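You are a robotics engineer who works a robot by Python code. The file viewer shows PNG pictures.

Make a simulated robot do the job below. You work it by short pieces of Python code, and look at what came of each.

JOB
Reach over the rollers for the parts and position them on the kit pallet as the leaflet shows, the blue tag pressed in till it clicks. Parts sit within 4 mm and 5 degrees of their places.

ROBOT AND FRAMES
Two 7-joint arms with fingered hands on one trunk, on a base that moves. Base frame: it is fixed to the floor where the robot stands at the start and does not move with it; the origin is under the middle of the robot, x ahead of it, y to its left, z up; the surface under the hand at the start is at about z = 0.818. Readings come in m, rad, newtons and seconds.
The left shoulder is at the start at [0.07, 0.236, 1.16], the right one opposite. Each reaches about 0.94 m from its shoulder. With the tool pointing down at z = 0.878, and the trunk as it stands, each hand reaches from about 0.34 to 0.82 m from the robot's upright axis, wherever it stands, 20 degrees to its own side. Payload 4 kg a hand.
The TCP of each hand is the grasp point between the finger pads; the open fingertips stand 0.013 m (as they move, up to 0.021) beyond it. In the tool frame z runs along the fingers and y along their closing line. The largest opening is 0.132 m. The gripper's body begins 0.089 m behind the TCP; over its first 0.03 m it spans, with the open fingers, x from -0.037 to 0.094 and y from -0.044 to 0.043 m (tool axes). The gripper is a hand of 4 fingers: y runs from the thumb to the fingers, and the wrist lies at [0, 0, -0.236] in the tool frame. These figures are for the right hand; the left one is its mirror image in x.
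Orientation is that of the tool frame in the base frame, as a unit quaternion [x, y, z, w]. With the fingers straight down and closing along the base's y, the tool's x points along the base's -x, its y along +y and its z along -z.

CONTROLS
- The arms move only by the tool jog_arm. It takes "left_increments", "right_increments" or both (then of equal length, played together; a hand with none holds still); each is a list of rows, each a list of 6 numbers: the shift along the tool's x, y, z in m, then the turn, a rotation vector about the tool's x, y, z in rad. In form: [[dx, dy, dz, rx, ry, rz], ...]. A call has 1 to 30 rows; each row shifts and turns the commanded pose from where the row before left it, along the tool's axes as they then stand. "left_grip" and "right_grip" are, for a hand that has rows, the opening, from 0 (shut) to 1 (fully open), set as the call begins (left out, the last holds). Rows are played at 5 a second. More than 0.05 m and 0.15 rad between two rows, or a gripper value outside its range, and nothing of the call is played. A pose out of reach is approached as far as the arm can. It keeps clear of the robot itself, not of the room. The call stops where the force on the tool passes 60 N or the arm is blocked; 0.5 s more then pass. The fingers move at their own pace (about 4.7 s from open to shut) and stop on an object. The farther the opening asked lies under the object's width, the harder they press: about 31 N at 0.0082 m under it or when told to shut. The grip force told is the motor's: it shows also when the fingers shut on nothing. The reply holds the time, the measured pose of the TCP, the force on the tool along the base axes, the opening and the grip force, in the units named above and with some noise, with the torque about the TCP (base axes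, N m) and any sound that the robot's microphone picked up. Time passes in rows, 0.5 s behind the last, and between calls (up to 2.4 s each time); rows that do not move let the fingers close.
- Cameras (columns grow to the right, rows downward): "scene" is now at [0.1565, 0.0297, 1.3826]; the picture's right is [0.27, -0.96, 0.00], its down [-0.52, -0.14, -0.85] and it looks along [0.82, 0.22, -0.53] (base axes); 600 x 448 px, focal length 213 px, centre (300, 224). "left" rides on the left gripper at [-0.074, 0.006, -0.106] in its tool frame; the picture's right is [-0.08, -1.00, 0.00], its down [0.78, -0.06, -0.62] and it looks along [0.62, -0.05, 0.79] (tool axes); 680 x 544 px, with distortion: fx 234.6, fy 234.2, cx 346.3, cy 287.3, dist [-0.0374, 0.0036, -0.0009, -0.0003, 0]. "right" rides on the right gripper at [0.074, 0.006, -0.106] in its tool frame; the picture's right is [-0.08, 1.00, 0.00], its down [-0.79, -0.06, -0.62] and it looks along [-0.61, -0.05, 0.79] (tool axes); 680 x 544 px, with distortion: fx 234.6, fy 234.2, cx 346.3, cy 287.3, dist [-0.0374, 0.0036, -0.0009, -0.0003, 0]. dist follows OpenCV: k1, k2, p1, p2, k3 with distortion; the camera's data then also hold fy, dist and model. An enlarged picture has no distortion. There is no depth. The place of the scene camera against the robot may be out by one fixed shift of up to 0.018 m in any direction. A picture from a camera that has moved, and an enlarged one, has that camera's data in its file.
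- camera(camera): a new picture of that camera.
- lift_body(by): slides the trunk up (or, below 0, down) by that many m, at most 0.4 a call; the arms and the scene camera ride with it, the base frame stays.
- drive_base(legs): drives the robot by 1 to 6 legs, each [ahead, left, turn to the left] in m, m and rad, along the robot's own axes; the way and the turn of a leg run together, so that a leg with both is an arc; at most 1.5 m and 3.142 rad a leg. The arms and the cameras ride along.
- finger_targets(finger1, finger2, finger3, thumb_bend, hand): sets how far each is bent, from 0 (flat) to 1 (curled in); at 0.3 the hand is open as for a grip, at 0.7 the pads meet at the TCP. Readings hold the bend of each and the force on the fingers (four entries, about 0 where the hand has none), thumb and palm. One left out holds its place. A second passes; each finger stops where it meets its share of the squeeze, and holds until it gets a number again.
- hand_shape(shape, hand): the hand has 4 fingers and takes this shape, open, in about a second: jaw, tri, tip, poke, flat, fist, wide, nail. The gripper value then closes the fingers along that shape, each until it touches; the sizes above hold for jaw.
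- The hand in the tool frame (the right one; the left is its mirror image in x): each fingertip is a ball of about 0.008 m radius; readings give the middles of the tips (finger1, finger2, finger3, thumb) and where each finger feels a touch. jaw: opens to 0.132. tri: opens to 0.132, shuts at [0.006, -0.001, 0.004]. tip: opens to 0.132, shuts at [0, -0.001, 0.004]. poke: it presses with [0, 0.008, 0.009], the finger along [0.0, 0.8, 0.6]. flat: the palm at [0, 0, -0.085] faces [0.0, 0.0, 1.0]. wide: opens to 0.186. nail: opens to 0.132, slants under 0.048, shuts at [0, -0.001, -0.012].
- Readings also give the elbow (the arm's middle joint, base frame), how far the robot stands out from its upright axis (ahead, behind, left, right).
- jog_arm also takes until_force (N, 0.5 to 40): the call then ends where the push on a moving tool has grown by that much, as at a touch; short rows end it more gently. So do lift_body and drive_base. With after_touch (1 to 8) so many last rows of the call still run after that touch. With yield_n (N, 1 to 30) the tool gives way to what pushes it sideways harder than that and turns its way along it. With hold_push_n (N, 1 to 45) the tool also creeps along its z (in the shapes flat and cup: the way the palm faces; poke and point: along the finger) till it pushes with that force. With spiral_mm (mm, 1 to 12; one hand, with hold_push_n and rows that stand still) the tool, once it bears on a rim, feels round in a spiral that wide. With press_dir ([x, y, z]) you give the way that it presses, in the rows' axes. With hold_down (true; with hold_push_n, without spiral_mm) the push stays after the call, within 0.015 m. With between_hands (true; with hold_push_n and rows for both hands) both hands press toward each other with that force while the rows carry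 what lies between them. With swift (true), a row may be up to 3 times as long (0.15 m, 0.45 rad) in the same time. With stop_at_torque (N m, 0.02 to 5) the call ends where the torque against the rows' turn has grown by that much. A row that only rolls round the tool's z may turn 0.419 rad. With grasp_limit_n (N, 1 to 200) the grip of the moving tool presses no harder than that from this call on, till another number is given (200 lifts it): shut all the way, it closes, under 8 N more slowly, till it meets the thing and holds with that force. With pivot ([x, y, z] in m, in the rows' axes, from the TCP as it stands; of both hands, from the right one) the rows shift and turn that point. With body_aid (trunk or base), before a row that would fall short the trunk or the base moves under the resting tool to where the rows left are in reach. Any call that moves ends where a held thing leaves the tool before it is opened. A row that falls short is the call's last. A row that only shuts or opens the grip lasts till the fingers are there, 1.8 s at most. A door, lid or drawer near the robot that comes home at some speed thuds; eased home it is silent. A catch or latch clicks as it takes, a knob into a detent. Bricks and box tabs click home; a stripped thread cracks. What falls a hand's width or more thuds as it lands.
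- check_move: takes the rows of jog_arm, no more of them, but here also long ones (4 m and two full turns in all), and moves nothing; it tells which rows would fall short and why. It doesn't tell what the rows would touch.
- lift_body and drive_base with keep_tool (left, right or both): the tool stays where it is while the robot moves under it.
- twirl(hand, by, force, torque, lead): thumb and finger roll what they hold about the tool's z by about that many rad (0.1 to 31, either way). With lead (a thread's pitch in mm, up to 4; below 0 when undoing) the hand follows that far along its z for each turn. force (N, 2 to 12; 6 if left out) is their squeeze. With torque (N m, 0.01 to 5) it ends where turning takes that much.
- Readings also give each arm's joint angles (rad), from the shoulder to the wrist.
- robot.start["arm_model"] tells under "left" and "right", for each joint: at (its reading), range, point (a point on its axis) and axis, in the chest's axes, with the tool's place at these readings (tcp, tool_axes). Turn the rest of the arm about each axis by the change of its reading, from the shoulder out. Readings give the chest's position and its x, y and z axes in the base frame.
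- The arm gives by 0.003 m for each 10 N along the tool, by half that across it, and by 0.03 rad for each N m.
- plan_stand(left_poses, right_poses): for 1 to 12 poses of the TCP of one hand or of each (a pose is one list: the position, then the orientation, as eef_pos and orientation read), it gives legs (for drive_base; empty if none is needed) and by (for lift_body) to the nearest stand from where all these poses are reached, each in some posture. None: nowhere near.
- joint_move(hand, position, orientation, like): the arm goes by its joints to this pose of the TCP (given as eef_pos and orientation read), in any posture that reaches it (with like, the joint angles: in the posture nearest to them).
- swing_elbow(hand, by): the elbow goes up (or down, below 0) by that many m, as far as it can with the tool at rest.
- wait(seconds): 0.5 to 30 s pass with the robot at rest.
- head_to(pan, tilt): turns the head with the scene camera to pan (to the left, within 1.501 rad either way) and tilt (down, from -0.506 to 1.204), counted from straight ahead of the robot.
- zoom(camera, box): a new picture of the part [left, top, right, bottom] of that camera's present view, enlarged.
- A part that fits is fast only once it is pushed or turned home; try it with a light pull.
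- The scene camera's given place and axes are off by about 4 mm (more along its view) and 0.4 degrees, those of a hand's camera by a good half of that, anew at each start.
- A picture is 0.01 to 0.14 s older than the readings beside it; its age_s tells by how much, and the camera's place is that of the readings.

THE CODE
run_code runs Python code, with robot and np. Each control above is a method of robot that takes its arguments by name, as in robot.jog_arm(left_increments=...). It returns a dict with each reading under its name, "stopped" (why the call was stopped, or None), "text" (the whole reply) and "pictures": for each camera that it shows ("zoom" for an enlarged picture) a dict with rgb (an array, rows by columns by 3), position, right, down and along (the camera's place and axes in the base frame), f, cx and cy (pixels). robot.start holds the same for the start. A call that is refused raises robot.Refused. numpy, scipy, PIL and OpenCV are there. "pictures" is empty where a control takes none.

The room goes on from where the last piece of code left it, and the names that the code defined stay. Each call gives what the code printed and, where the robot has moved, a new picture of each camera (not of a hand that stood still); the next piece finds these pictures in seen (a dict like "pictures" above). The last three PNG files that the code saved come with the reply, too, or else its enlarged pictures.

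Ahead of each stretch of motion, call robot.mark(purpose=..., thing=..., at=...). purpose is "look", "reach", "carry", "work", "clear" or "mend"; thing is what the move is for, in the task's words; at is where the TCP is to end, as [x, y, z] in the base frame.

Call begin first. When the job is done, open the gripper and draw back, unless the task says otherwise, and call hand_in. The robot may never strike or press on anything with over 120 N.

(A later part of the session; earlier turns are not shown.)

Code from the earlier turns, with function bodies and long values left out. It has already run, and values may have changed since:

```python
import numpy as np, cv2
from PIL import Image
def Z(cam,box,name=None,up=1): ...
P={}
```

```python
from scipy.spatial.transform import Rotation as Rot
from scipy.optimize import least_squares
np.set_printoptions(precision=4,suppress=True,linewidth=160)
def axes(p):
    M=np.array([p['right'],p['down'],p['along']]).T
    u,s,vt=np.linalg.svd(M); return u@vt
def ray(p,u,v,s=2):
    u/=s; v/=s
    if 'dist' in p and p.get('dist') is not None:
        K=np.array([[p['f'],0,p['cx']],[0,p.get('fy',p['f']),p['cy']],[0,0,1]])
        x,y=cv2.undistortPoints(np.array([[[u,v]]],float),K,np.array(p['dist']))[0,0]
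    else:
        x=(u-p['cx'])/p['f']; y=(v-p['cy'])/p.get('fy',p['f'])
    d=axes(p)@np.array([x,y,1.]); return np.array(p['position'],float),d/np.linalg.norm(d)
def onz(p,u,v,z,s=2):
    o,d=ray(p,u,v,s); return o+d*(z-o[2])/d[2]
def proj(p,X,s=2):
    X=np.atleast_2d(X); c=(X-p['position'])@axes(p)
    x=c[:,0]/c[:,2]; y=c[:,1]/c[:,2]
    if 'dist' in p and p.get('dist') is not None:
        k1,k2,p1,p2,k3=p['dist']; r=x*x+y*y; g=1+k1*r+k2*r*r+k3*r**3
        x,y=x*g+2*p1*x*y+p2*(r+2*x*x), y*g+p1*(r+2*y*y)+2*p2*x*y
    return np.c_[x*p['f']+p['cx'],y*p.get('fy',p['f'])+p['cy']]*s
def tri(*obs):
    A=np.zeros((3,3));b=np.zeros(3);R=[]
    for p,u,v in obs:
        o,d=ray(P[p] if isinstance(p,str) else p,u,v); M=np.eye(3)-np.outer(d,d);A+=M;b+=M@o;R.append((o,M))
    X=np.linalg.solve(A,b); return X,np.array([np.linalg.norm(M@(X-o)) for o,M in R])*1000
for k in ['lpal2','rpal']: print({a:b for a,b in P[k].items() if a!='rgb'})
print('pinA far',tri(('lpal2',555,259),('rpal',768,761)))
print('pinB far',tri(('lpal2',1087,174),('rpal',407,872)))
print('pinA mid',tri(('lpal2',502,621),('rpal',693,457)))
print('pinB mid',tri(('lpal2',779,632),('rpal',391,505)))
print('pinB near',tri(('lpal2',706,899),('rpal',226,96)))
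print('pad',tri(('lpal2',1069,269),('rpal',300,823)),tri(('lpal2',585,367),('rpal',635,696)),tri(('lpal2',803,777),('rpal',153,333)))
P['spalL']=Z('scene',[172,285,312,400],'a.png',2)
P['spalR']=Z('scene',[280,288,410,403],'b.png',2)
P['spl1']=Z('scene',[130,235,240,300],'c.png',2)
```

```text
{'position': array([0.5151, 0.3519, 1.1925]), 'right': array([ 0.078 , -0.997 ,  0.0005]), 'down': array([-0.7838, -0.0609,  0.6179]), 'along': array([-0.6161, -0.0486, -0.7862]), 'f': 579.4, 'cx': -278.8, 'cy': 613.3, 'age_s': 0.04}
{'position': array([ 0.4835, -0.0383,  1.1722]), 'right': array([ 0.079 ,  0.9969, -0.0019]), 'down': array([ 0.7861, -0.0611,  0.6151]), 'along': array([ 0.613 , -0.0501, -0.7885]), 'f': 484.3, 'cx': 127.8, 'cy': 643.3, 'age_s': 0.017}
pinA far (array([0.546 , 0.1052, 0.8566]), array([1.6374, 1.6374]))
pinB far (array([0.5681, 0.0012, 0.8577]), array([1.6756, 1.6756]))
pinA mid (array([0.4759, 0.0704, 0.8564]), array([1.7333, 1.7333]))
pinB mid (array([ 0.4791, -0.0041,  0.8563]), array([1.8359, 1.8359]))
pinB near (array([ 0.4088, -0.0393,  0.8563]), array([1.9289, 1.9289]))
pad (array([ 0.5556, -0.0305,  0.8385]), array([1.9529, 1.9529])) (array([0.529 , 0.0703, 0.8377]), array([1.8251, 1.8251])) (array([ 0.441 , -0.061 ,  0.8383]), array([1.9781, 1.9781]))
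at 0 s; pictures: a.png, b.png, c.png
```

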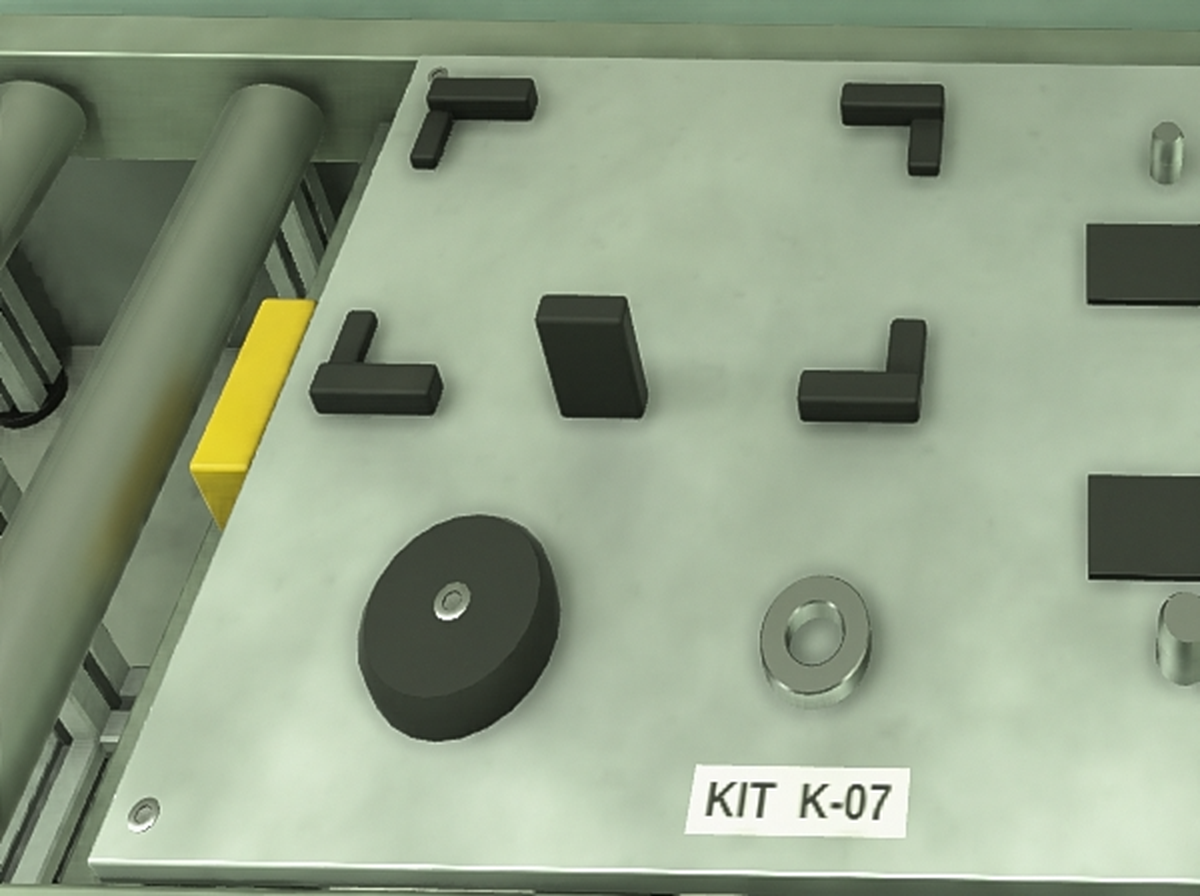

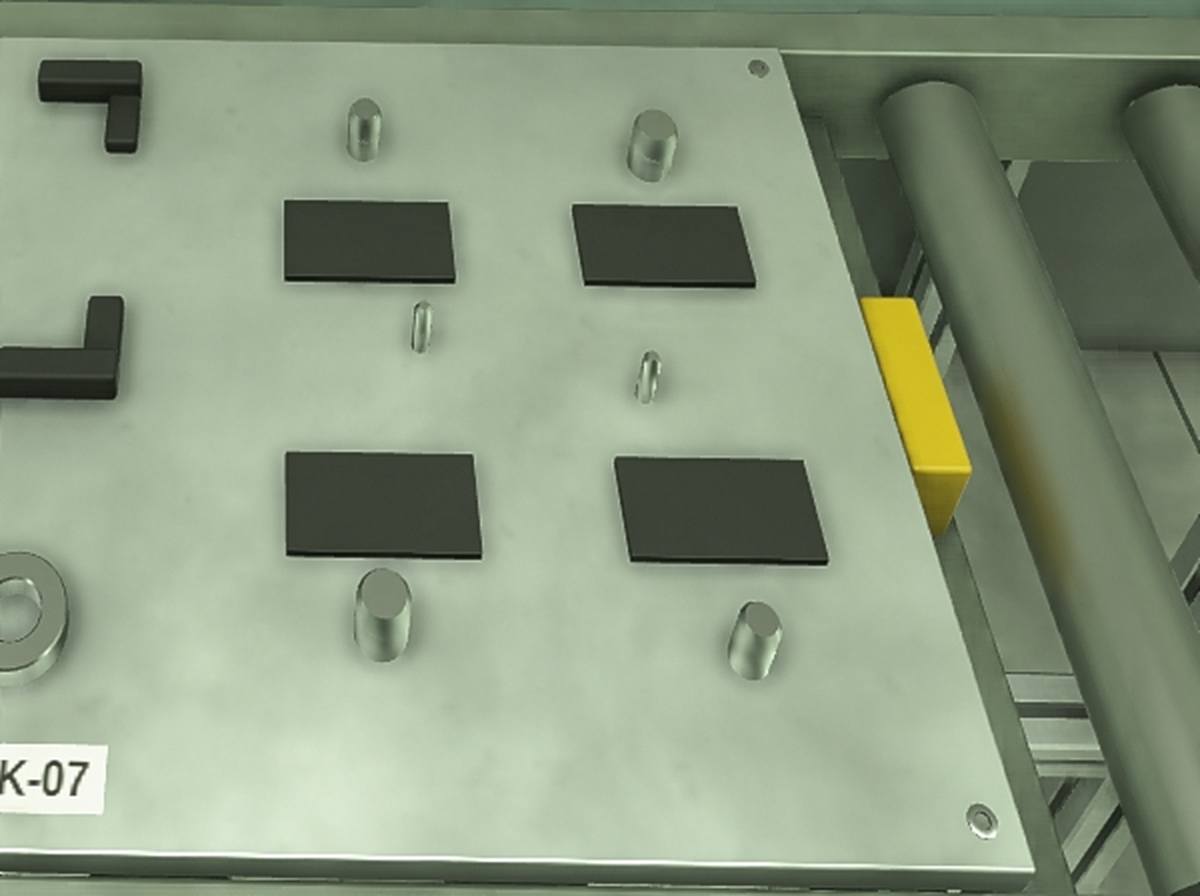

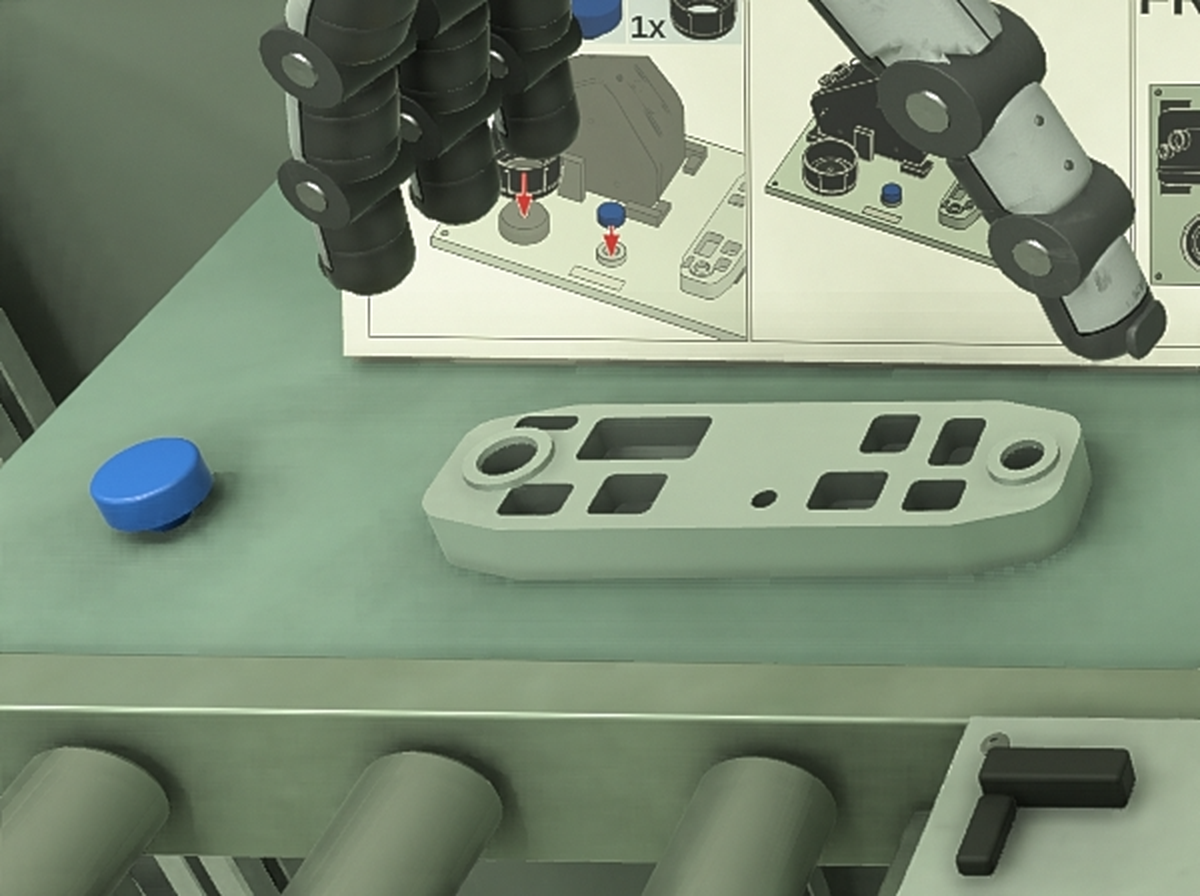

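```python
def gam(p,name,g=0.5,up=2):
    a=(255*(p['rgb']/255.)**g).astype(np.uint8); im=Image.fromarray(a); im.resize((im.width*up,im.height*up),Image.LANCZOS).save(name)
P['spl2']=Z('scene',[298,215,378,280],'a.png',2)
P['rpl2']=Z('right',[375,295,485,383],'b.png',2)
P['rh2']=Z('right',[232,318,352,424]); gam(P['rh2'],'c.png')
```

```text
at 0 s; pictures: a.png, b.png, c.png
```

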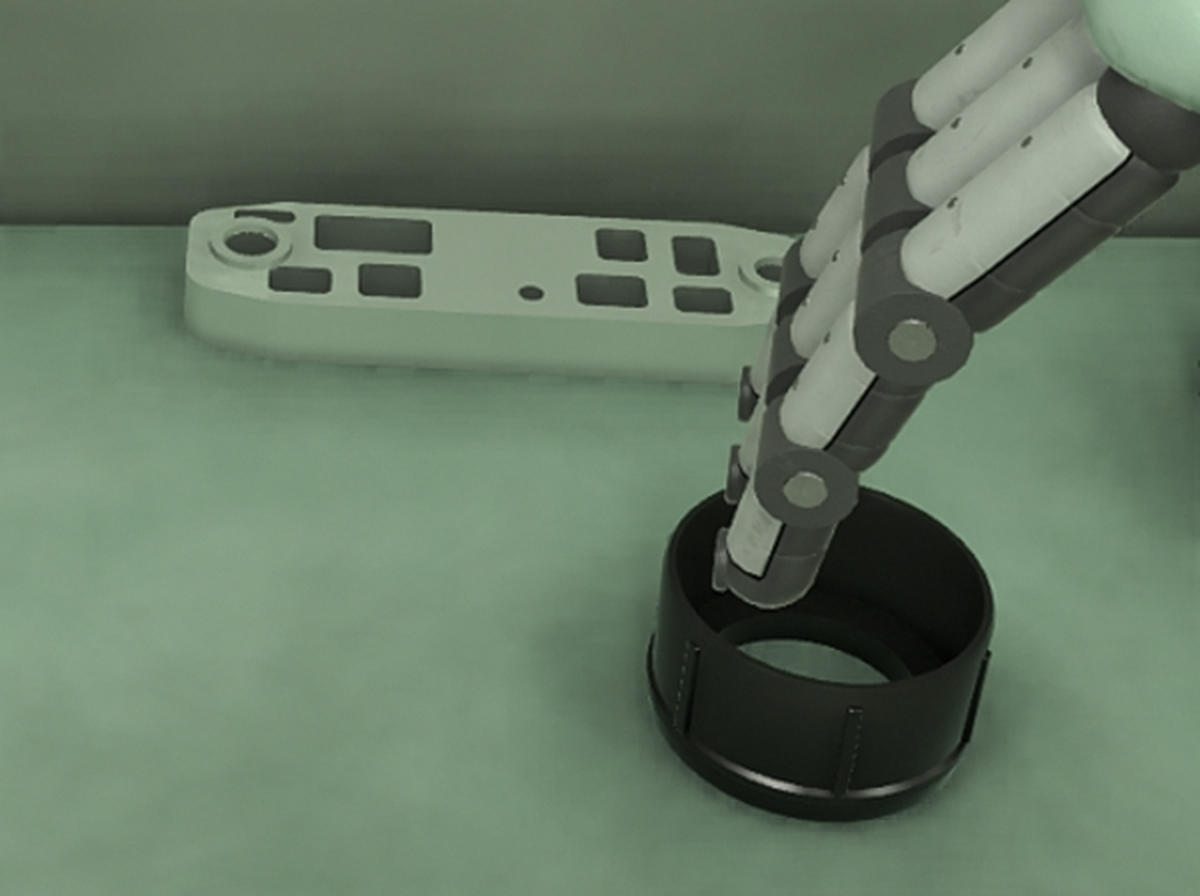

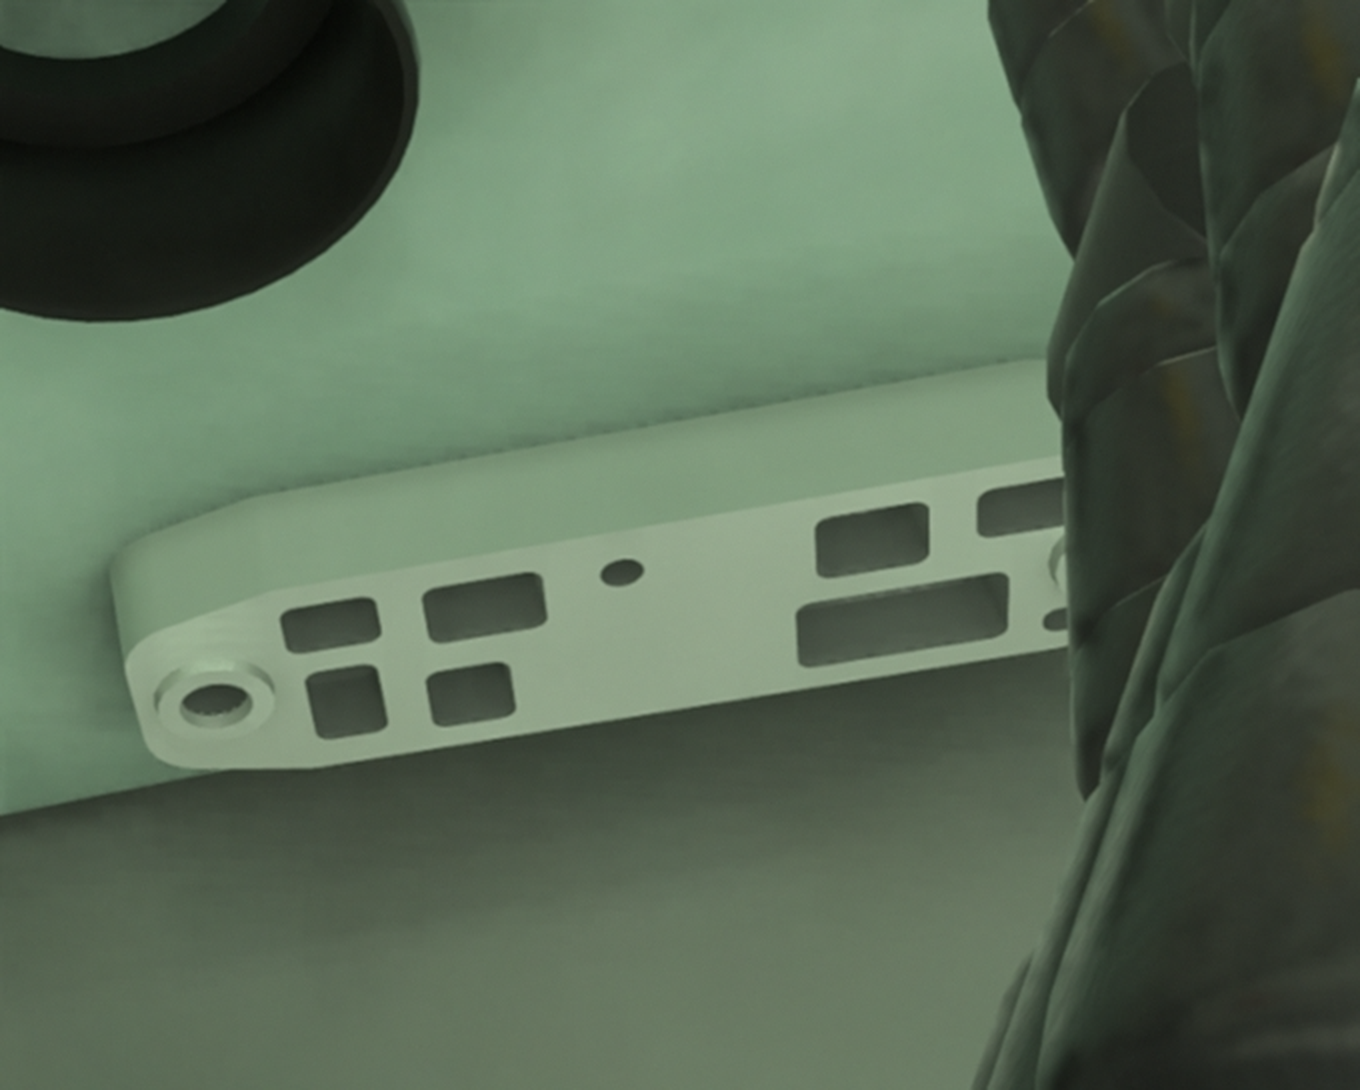

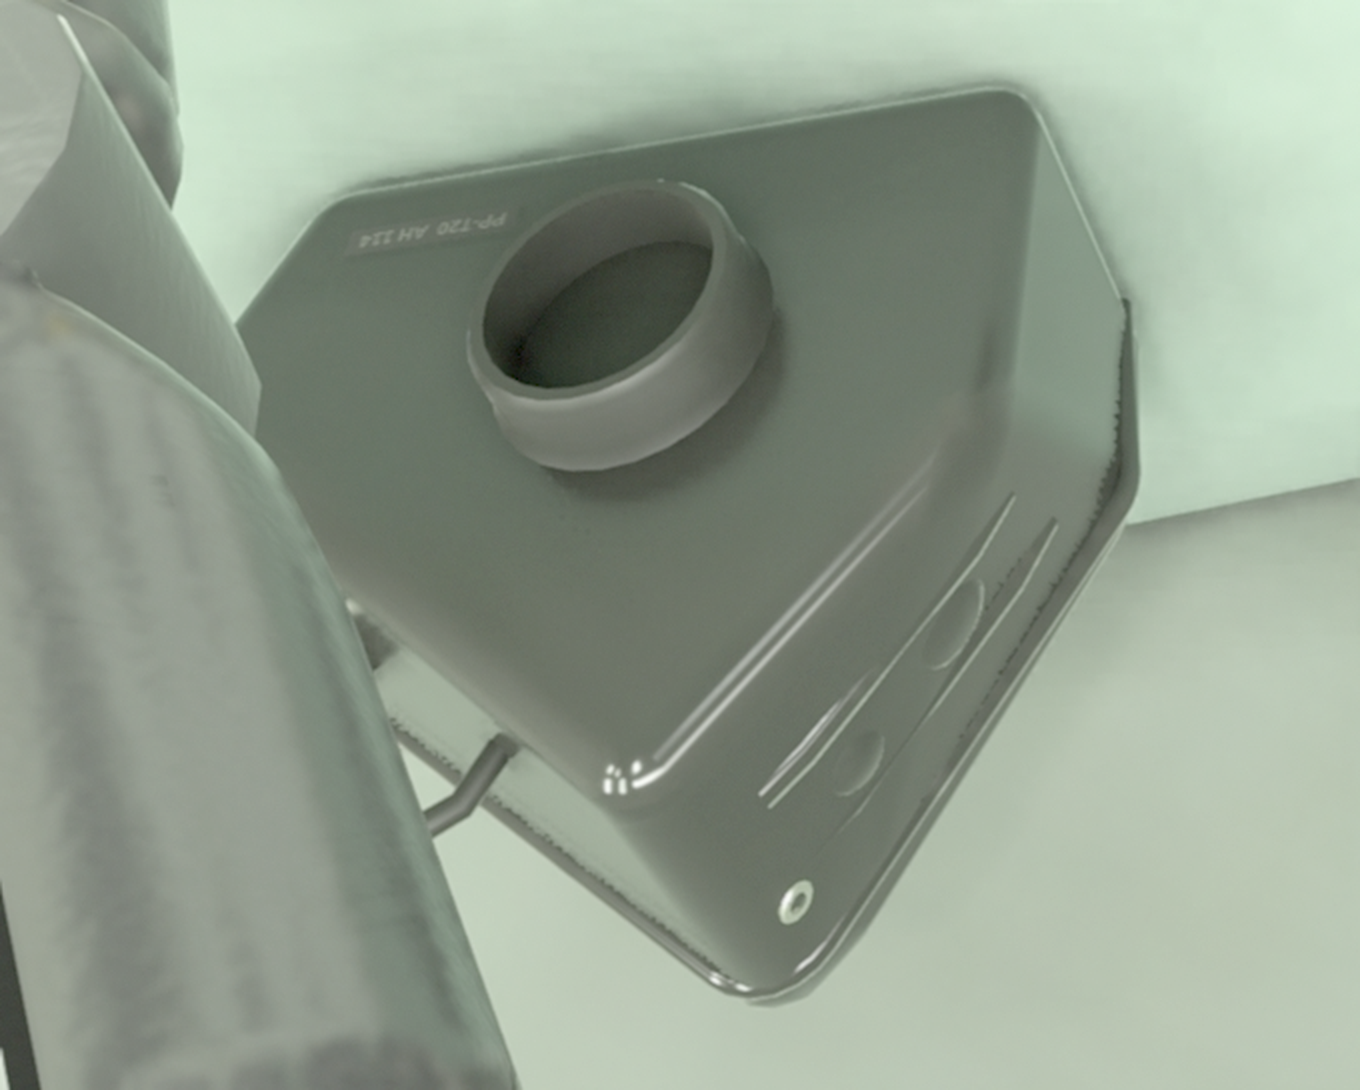

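```python
CAM={k:('scene' if k in('top','s3','hous','s4','spalL','spalR','spl1','spl2') else 'left' if k[0]=='l' else 'right') for k in P}
for k in P: P[k]['cam']=CAM[k]; P[k]['st']=0
OBS={ # name: [(pic,u,v)]
'Afar':[('lpal2',555,259),('rpal',768,761),('spalR',365,109),('spalL',1167,132)],
'Bfar':[('lpal2',1087,174),('rpal',407,872),('spalR',655,125)],
'Amid':[('lpal2',502,621),('rpal',693,457),('spalR',423,306)],
'Bmid':[('lpal2',779,632),('rpal',391,505),('spalR',652,356)],
'Bnear':[('lpal2',706,899),('rpal',226,96),('spalR',761,619)],
'Anear':[('lpal2',333,941),('lpal',1249,822),('spalR',384,593)],
'p1':[('lpal2',1069,269),('rpal',300,823),('spalR',738,207)],
'p2':[('lpal2',585,367),('rpal',635,696),('spalR',448,202)],
'p3':[('lpal2',803,777),('rpal',153,333),('spalR',829,561)],
'p4':[('lpal2',456,740),('rpal',596,293),('spalR',473,455)],
'p5':[('lpal2',328,416),('rpal',849,616),('spalR',285,200)],
'p6':[('lpal2',586,812),('rpal',385,216),('spalR',631,558)],
'sNR':[('lpal2',769,955),('spalR',982,821)],
'sFR':[('rpal',289,1024),('spalR',758,68)],
'sNL':[('lpal',383,1028),('spalL',143,814)],
'sFL':[('lpal',210,225),('spl1',995,742)],
'boss':[('lpal',574,919),('spalL',451,601)],
'sock':[('lpal',883,859),('spalL',815,633)],
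'lab1':[('lpal',953,911),('spalL',911,768)],
'lab2':[('lpal',780,974),('spalL',685,834)],
'P1big':[('lp',551,207),('spl1',507,456)],
'P1mid':[('lp',920,206),('spl1',764,498)],
'tag':[('lp',196,349),('spl1',146,471)],
'P2mid':[('rpl2',622,572),('spl2',531,293)],
'P2a':[('rpl2',485,607),('spl2',612,291)],
'P2b':[('rpl2',903,620),('spl2',373,235)],
'P2c':[('rpl2',346,702),('spl2',696,256)],
}
OFF={c:np.zeros(6) for c in('scene','left','right')}
STO={}
def corr(p,off=None,sto=None):
    off=OFF if off is None else off; sto=STO if sto is None else sto
    o=off[p['cam']]+sto.get((p['cam'],p['st']),0); A=axes(p); q=dict(p)
    q['position']=p['position']+A@o[:3]; B=A@Rot.from_rotvec(o[3:]).as_matrix()
    q['right'],q['down'],q['along']=B.T; return q
SAMEZ=[['Afar','Bfar','Amid','Bmid','Anear','Bnear'],['p1','p2','p3','p4','p5','p6'],['sNR','sFR','sNL','sFL'],['lab1','lab2'],['P1mid','P2mid','P2a','P2b','P2c']]
def BA(verbose=True,extra=None):
    global PT
    names=list(OBS); X0=np.array([tri(*OBS[n])[0] for n in names])
    sts=sorted({(P[k]['cam'],P[k]['st']) for n in names for k,_,_ in OBS[n]})
    pics=sorted({k for n in names for k,_,_ in OBS[n]})
    byp={k:[(i,u,v) for i,n in enumerate(names) for kk,u,v in OBS[n] if kk==k] for k in pics}
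    def un(x):
        off={c:x[6*i:6*i+6] for i,c in enumerate(('scene','left','right'))}
        sto={s:x[18+6*i:24+6*i] for i,s in enumerate(sts)}
        return off,sto,x[18+6*len(sts):].reshape(-1,3)
    def res(x,rep=False):
        off,sto,X=un(x); r=[]
        for k in pics:
            q=corr(P[k],off,sto); a=np.array(byp[k]); e=proj(q,X[a[:,0].astype(int)])-a[:,1:]
            if rep:
                for (i,u,v),ee in zip(byp[k],e):
                    if np.hypot(*ee)>2.5: print('  big',k,names[i],ee)
            r+=list(e.ravel()/1.2)
        r+=list(off['scene']/np.array([.011,.011,.012,.007,.007,.007]))
        for c in('left','right'): r+=list(off[c]/np.array([.002,.002,.003,.004,.004,.004]))
        for s in sts: r+=list(sto[s]/np.array([.0003]*3+[.001]*3))
        D=dict(zip(names,X))
        for g in SAMEZ:
            zz=np.array([D[n][2] for n in g if n in D]); r+=list((zz-zz.mean())/.0002)
        if extra: r+=list(extra(D))
        return np.array(r)
    s=least_squares(res,np.r_[np.zeros(18+6*len(sts)),X0.ravel()],x_scale=.001,loss='soft_l1',f_scale=2)
    off,sto,X=un(s.x); OFF.update(off); STO.clear(); STO.update(sto); PT=dict(zip(names,X)); res(s.x,True)
    print('cost',s.cost,'n',len(s.fun)-len(s.x))
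    for c in OFF: print(c,OFF[c])
    if verbose:
        for n in names: print(n,PT[n])
BA()
```

```text
cost 16.20142262941084 n 76
scene [-0.0132  0.0057  0.0012 -0.0046 -0.001  -0.0054]
left [ 0.0003 -0.0006 -0.0012  0.0003  0.0003 -0.002 ]
right [-0.0002 -0.0004 -0.0011  0.0022 -0.001   0.0007]
Afar [0.5462 0.1054 0.8564]
Bfar [0.5686 0.001  0.8566]
Amid [0.4759 0.0704 0.8564]
Bmid [ 0.4792 -0.0041  0.8564]
Bnear [ 0.4089 -0.0394  0.8566]
Anear [0.3868 0.0653 0.8565]
p1 [ 0.5559 -0.031   0.8374]
p2 [0.5291 0.0703 0.8374]
p3 [ 0.4409 -0.0617  0.8374]
p4 [0.4426 0.0473 0.8373]
p5 [0.5143 0.1278 0.8373]
p6 [ 0.4257 -0.0041  0.8374]
sNR [ 0.3851 -0.1011  0.8343]
sFR [ 0.6242 -0.0381  0.8343]
sNL [0.271  0.3311 0.8343]
sFL [0.5103 0.3941 0.8344]
boss [0.3341 0.2716 0.8541]
sock [0.3591 0.1695 0.843 ]
lab1 [0.3378 0.1328 0.8342]
lab2 [0.3069 0.1865 0.8342]
P1big [0.561  0.6028 0.8431]
P1mid [0.5686 0.5126 0.842 ]
tag [0.5276 0.7143 0.8385]
P2mid [0.9038 0.1028 0.842 ]
P2a [0.9118 0.079  0.8421]
P2b [0.9216 0.156  0.842 ]
P2c [0.9383 0.0556 0.842 ]
at 0 s; pictures: none, as the robot has not moved
```

```python
d=(PT['sFR']-PT['sNR']+PT['sFL']-PT['sNL']); e=(PT['sNL']-PT['sNR']+PT['sFL']-PT['sFR'])
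TH=(np.arctan2(d[1],d[0])+2*(np.arctan2(e[1],e[0])-np.pi/2))/3; print(TH,np.degrees(TH))
RS=Rot.from_euler('z',TH).as_matrix()
S=lambda X:np.asarray(X)@RS      # base->station
B=lambda X:np.asarray(X)@RS.T    # station->base
for n in PT: print(n,S(PT[n]))
def C(k): return corr(P[k])
def ortho(k,u0,u1,v0,v1,z,name=None,res=None,g=1,grid=0.01):
    p=C(k) if isinstance(k,str) else k
    res=res or max(u1-u0,v1-v0)/1100
    us=u1-(np.arange(int((u1-u0)/res))+.5)*res; vs=v1-(np.arange(int((v1-v0)/res))+.5)*res
    V,U=np.meshgrid(vs,us); X=B(np.c_[U.ravel(),V.ravel(),np.full(U.size,z)])
    uv=proj(p,X,1).astype(np.float32)-.5
    im=cv2.remap((255*(p['rgb']/255.)**g).astype(np.uint8),uv[:,0].reshape(U.shape),uv[:,1].reshape(U.shape),cv2.INTER_CUBIC)
    ov=im.copy()
    for u in np.arange(np.ceil(u0/grid),u1/grid)*grid:
        y=int((u1-u)/res); cv2.line(ov,(0,y),(im.shape[1],y),(255,0,0),1)
    for v in np.arange(np.ceil(v0/grid),v1/grid)*grid:
        x=int((v1-v)/res); cv2.line(ov,(x,0),(x,im.shape[0]),(255,0,0),1)
    im=cv2.addWeighted(im,.7,ov,.3,0)
    for u in np.arange(np.ceil(u0/grid),u1/grid)*grid: cv2.putText(im,'%d'%round(u*1000),(0,int((u1-u)/res)),0,.45,(0,0,255),1)
    for v in np.arange(np.ceil(v0/grid),v1/grid)*grid: cv2.putText(im,'%d'%round(v*1000),(int((v1-v)/res),12),0,.45,(0,0,255),1)
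    if name: Image.fromarray(im).save(name)
    return im
def T(*obs): 
    X,e=tri(*[(C(k),u,v) for k,u,v in obs]); return S(X),e
def O(k,u,v,z): return S(onz(C(k),u,v,z))
print('tall',T(('lpal',664,746),('spalL',583,308)))
print('FRlong',T(('lpal',985,134),('spalL',893,92)),'NRlong',T(('lpal',927,645),('spalL',860,384)),'NRshort',T(('lpal',977,528),('spalL',909,322)))
ortho('lpal',.38,.6,0.03,.27,.846,'a.png')
ortho('spalL',.38,.6,0.03,.27,.846,'b.png')
P['hous2']=Z('scene',[375,212,447,266]);P['hous2'].update(cam='scene',st=0); gam(P['hous2'],'c.png')
```

```text
0.2578130381293195 14.771598988255375
Afar [ 0.555  -0.0374  0.8564]
Bfar [ 0.5501 -0.1441  0.8566]
Amid [ 0.4781 -0.0533  0.8564]
Bmid [ 0.4623 -0.1261  0.8564]
Bnear [ 0.3854 -0.1423  0.8566]
Anear [ 0.3907 -0.0354  0.8565]
p1 [ 0.5296 -0.1717  0.8374]
p2 [ 0.5296 -0.0669  0.8374]
p3 [ 0.4106 -0.1721  0.8374]
p4 [ 0.44   -0.0671  0.8373]
p5 [ 0.5299 -0.0075  0.8373]
p6 [ 0.4105 -0.1125  0.8374]
sNR [ 0.3466 -0.196   0.8343]
sFR [ 0.5938 -0.196   0.8343]
sNL [0.3464 0.251  0.8343]
sFL [0.594  0.251  0.8344]
boss [0.3923 0.1774 0.8541]
sock [0.3905 0.0723 0.843 ]
lab1 [0.3605 0.0423 0.8342]
lab2 [0.3443 0.1021 0.8342]
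P1big [0.6962 0.4398 0.8431]
P1mid [0.6805 0.3507 0.842 ]
tag [0.6923 0.5562 0.8385]
P2mid [ 0.9001 -0.131   0.842 ]
P2a [ 0.9018 -0.1561  0.8421]
P2b [ 0.9309 -0.0841  0.842 ]
P2c [ 0.9214 -0.1855  0.842 ]
tall (array([0.4618, 0.1519, 0.8884]), array([0.3916, 0.3916]))
FRlong (array([0.5782, 0.0674, 0.8473]), array([0.3893, 0.3893])) NRlong (array([0.462 , 0.0674, 0.848 ]), array([0.6225, 0.6225])) NRshort (array([0.4894, 0.0538, 0.8391]), array([0.3083, 0.3083]))
at 0 s; pictures: a.png, b.png, c.png
```

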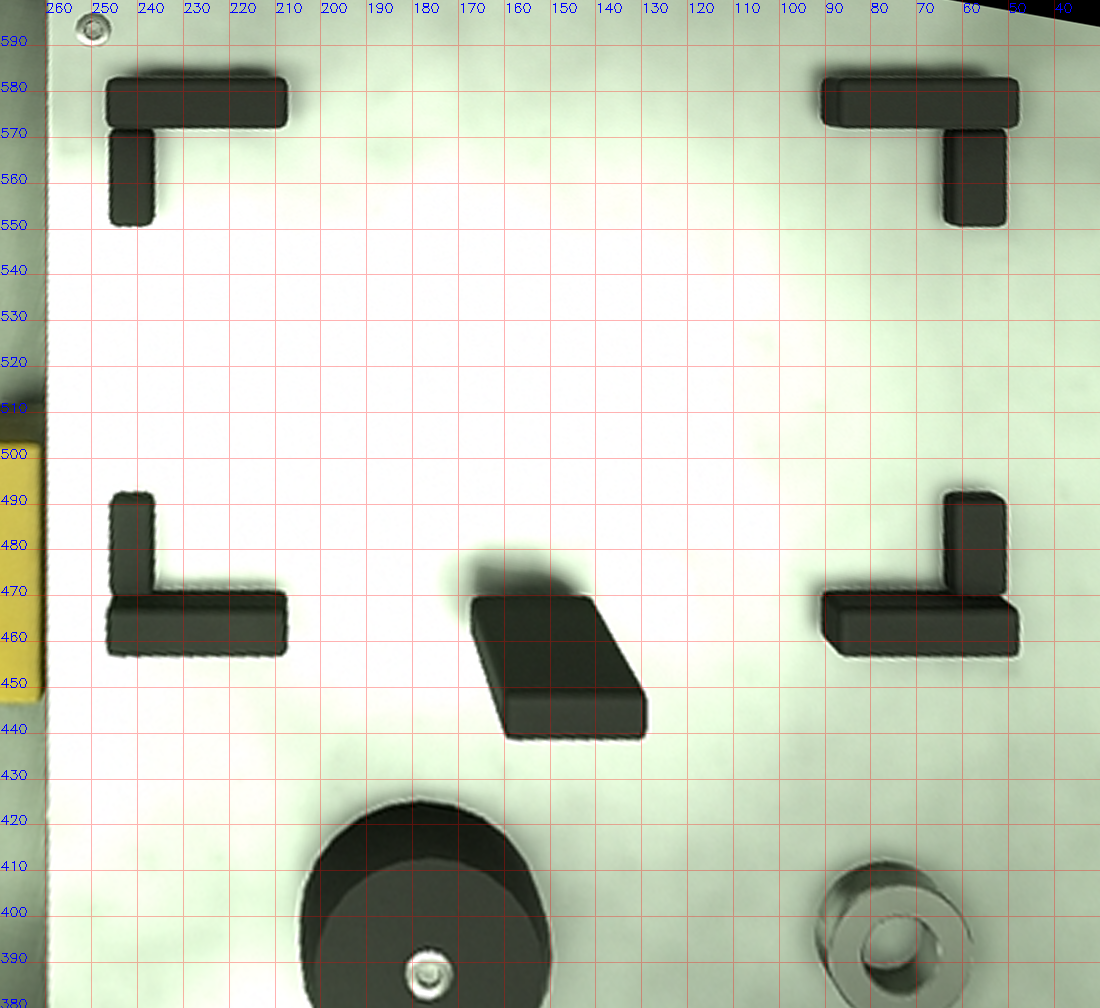

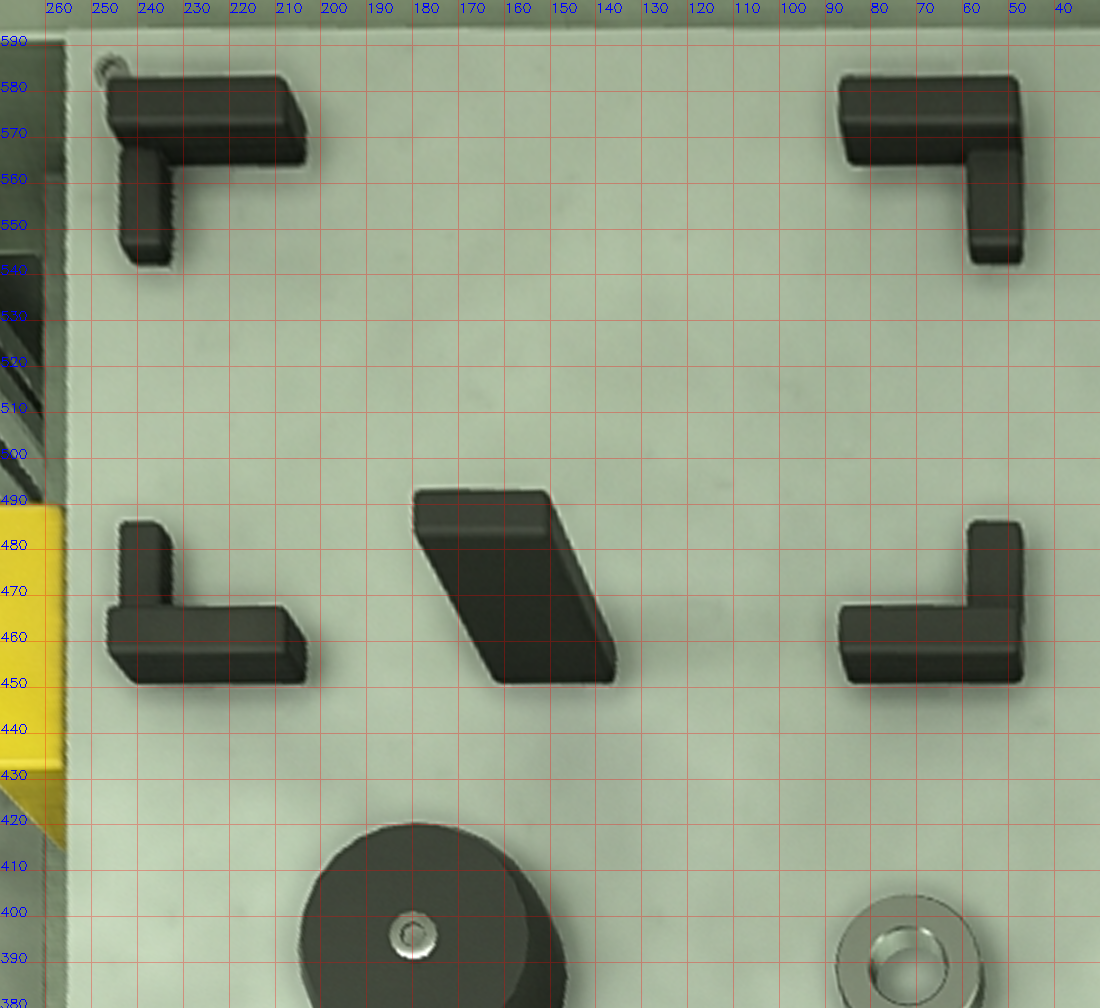

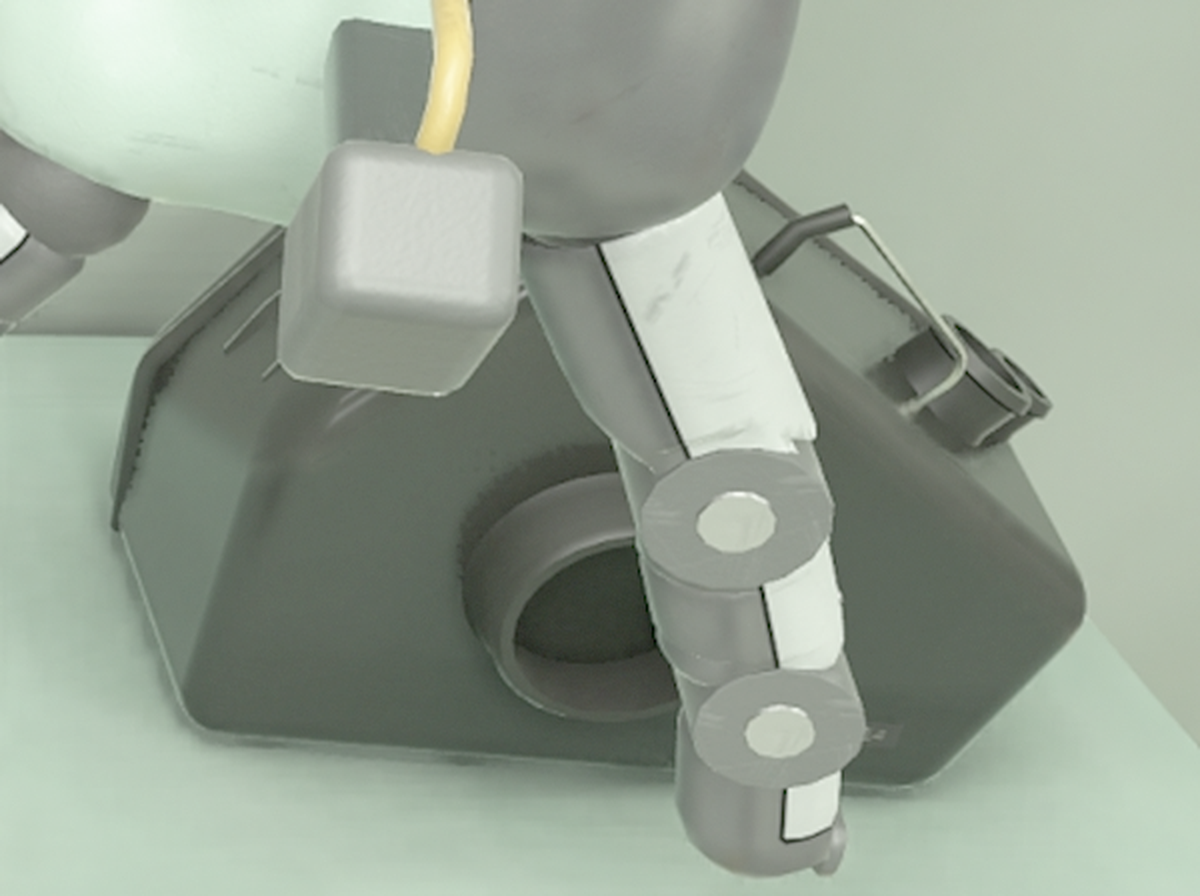

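```python
for k,u,v in [('rh2',380,185),('rh2',680,137),('rh2',985,88),('hous2',230,735),('hous2',600,763),('hous2',890,788),('rh2',1130,298),('hous2',113,528)]:
    print(k,u,v,O(k,u,v,.818),O(k,u,v,.822))
print('label4',T(('rh2',364,241),('hous2',882,736)))
print('rib ends',T(('rh2',1014,494),('hous2',263,380)),T(('rh2',1055,519),('hous2',224,352)))
print('pipe base',T(('rh2',507,742),('hous2',760,268)),'bend',T(('rh2',463,806),('hous2',797,231)))
print('flange bottom',T(('rh2',1130,298),('hous2',113,528)))
print('back edge table',O('rh2',1200,511,.818),O('spl2',100,226,.818),O('hous2',50,336,.818), 'right edge',O('hous2',1150,700,.818))
print('robot',S(robot.start['right_eef_pos']),S(robot.start['left_eef_pos']))
P['s0']=dict(robot.start['pictures']['scene'],cam='scene',st=0)
P['l0']=dict(robot.start['pictures']['left'],cam='left',st=0)
P['r0']=dict(robot.start['pictures']['right'],cam='right',st=0)
print('front rail',O('s0',600,2*413,.82),O('s0',600,2*402,.82),O('l0',2*560,2*255,.82))
print('leaflet bottom',O('s0',2*161,2*260,.818),O('s0',2*271,2*260,.818))
print('leaflet top right',T(('s0',2*271.5,2*180.7),('r0',2*665,2*451)))
```

```text
rh2 380 185 [ 0.7866 -0.4849  0.818 ] [ 0.7829 -0.4812  0.822 ]
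rh2 680 137 [ 0.7947 -0.4121  0.818 ] [ 0.7909 -0.4092  0.822 ]
rh2 985 88 [ 0.8025 -0.3408  0.818 ] [ 0.7986 -0.3388  0.822 ]
hous2 230 735 [ 0.8029 -0.3415  0.818 ] [ 0.7983 -0.339   0.822 ]
hous2 600 763 [ 0.7946 -0.4256  0.818 ] [ 0.7901 -0.4226  0.822 ]
hous2 890 788 [ 0.7872 -0.49    0.818 ] [ 0.7827 -0.4864  0.822 ]
rh2 1130 298 [ 0.8818 -0.3368  0.818 ] [ 0.877  -0.3348  0.822 ]
hous2 113 528 [ 0.8828 -0.3383  0.818 ] [ 0.8776 -0.3358  0.822 ]
label4 (array([ 0.7835, -0.4803,  0.8373]), array([0.3545, 0.3545]))
rib ends (array([ 0.8249, -0.3361,  0.9064]), array([0.3793, 0.3793])) (array([ 0.8535, -0.3397,  0.8939]), array([0.1379, 0.1379]))
pipe base (array([ 0.8239, -0.4393,  0.9392]), array([0.2539, 0.2539])) bend (array([ 0.8071, -0.4329,  0.9604]), array([0.6639, 0.6639]))
flange bottom (array([ 0.8664, -0.3305,  0.8307]), array([0.1042, 0.1042]))
back edge table [ 0.971  -0.3511  0.818 ] [0.9691 0.0033 0.818 ] [ 0.9695 -0.3475  0.818 ] right edge [ 0.82   -0.5685  0.818 ]
robot [ 0.5285 -0.1847  1.0659] [0.5151 0.2228 1.0869]
front rail [0.3154 0.0019 0.82  ] [0.3334 0.0022 0.82  ] [ 0.3053 -0.1481  0.82  ]
leaflet bottom [0.7644 0.542  0.818 ] [0.7725 0.1202 0.818 ]
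leaflet top right (array([0.9205, 0.1196, 1.0809]), array([0.8236, 0.8236]))
at 0 s; pictures: none, as the robot has not moved
```

```python
def planev(k,o,ex,ey,x0,x1,y0,y1,name=None,g=1,grid=.01,n=1100):
    # station coords; image right=ex, up=ey
    p=C(k) if isinstance(k,str) else k
    res=max(x1-x0,y1-y0)/n
    xs=x0+(np.arange(int((x1-x0)/res))+.5)*res; ys=y1-(np.arange(int((y1-y0)/res))+.5)*res
    Xg,Yg=np.meshgrid(xs,ys); X=B(np.array(o)+np.outer(Xg.ravel(),ex)+np.outer(Yg.ravel(),ey))
    uv=proj(p,X,1).astype(np.float32)-.5
    im=cv2.remap((255*(p['rgb']/255.)**g).astype(np.uint8),uv[:,0].reshape(Xg.shape),uv[:,1].reshape(Xg.shape),cv2.INTER_CUBIC)
    ov=im.copy(); gy=np.arange(np.ceil(y0/grid),y1/grid)*grid; gx=np.arange(np.ceil(x0/grid),x1/grid)*grid
    for y in gy: cv2.line(ov,(0,int((y1-y)/res)),(im.shape[1],int((y1-y)/res)),(255,0,0),1)
    for x in gx: cv2.line(ov,(int((x-x0)/res),0),(int((x-x0)/res),im.shape[0]),(255,0,0),1)
    im=cv2.addWeighted(im,.75,ov,.25,0)
    for y in gy: cv2.putText(im,'%d'%round(y*1000),(0,int((y1-y)/res)),0,.4,(0,0,255),1)
    for x in gx: cv2.putText(im,'%d'%round(x*1000),(int((x-x0)/res),12),0,.4,(0,0,255),1)
    if name: Image.fromarray(im).save(name)
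    return im
ha=np.radians(6.15); hx=np.array([-np.sin(ha),-np.cos(ha),0]); hy=np.array([np.cos(ha),-np.sin(ha),0]); ho=np.array([.7922,-.40,.818])
planev('rh2',ho,hx,[0,0,1],-.1,.15,-.01,.18,'a.png',.5)
planev('hous2',ho,hx,[0,0,1],-.1,.15,-.01,.18,'b.png',.5)
# leaflet top view -> pallet coords by the four screws
src=np.array([[170,349],[1001,360],[999,818],[171,807]],np.float32)/2-.5
dst=np.array([[(.27-v)*2400,(.61-u)*2400] for u,v in [(.594,.251),(.594,-.196),(.3465,-.196),(.3465,.251)]],np.float32)
H=cv2.getPerspectiveTransform(src,dst*2)
im=cv2.warpPerspective(P['top']['rgb'],H,(1200,800),flags=cv2.INTER_CUBIC); ov=im.copy()
for v in np.arange(30,270,10): x=int((270-v)*4.8); cv2.line(ov,(x,0),(x,800),(255,0,0),1); cv2.putText(im,str(v),(x,12),0,.4,(0,0,255))
for u in np.arange(450,610,10): y=int((610-u)*4.8); cv2.line(ov,(0,y),(1200,y),(255,0,0),1); cv2.putText(im,str(u),(0,y),0,.4,(0,0,255))
Image.fromarray(cv2.addWeighted(im,.75,ov,.25,0)).save('c.png')
```

```text
at 0 s; pictures: a.png, b.png, c.png
```

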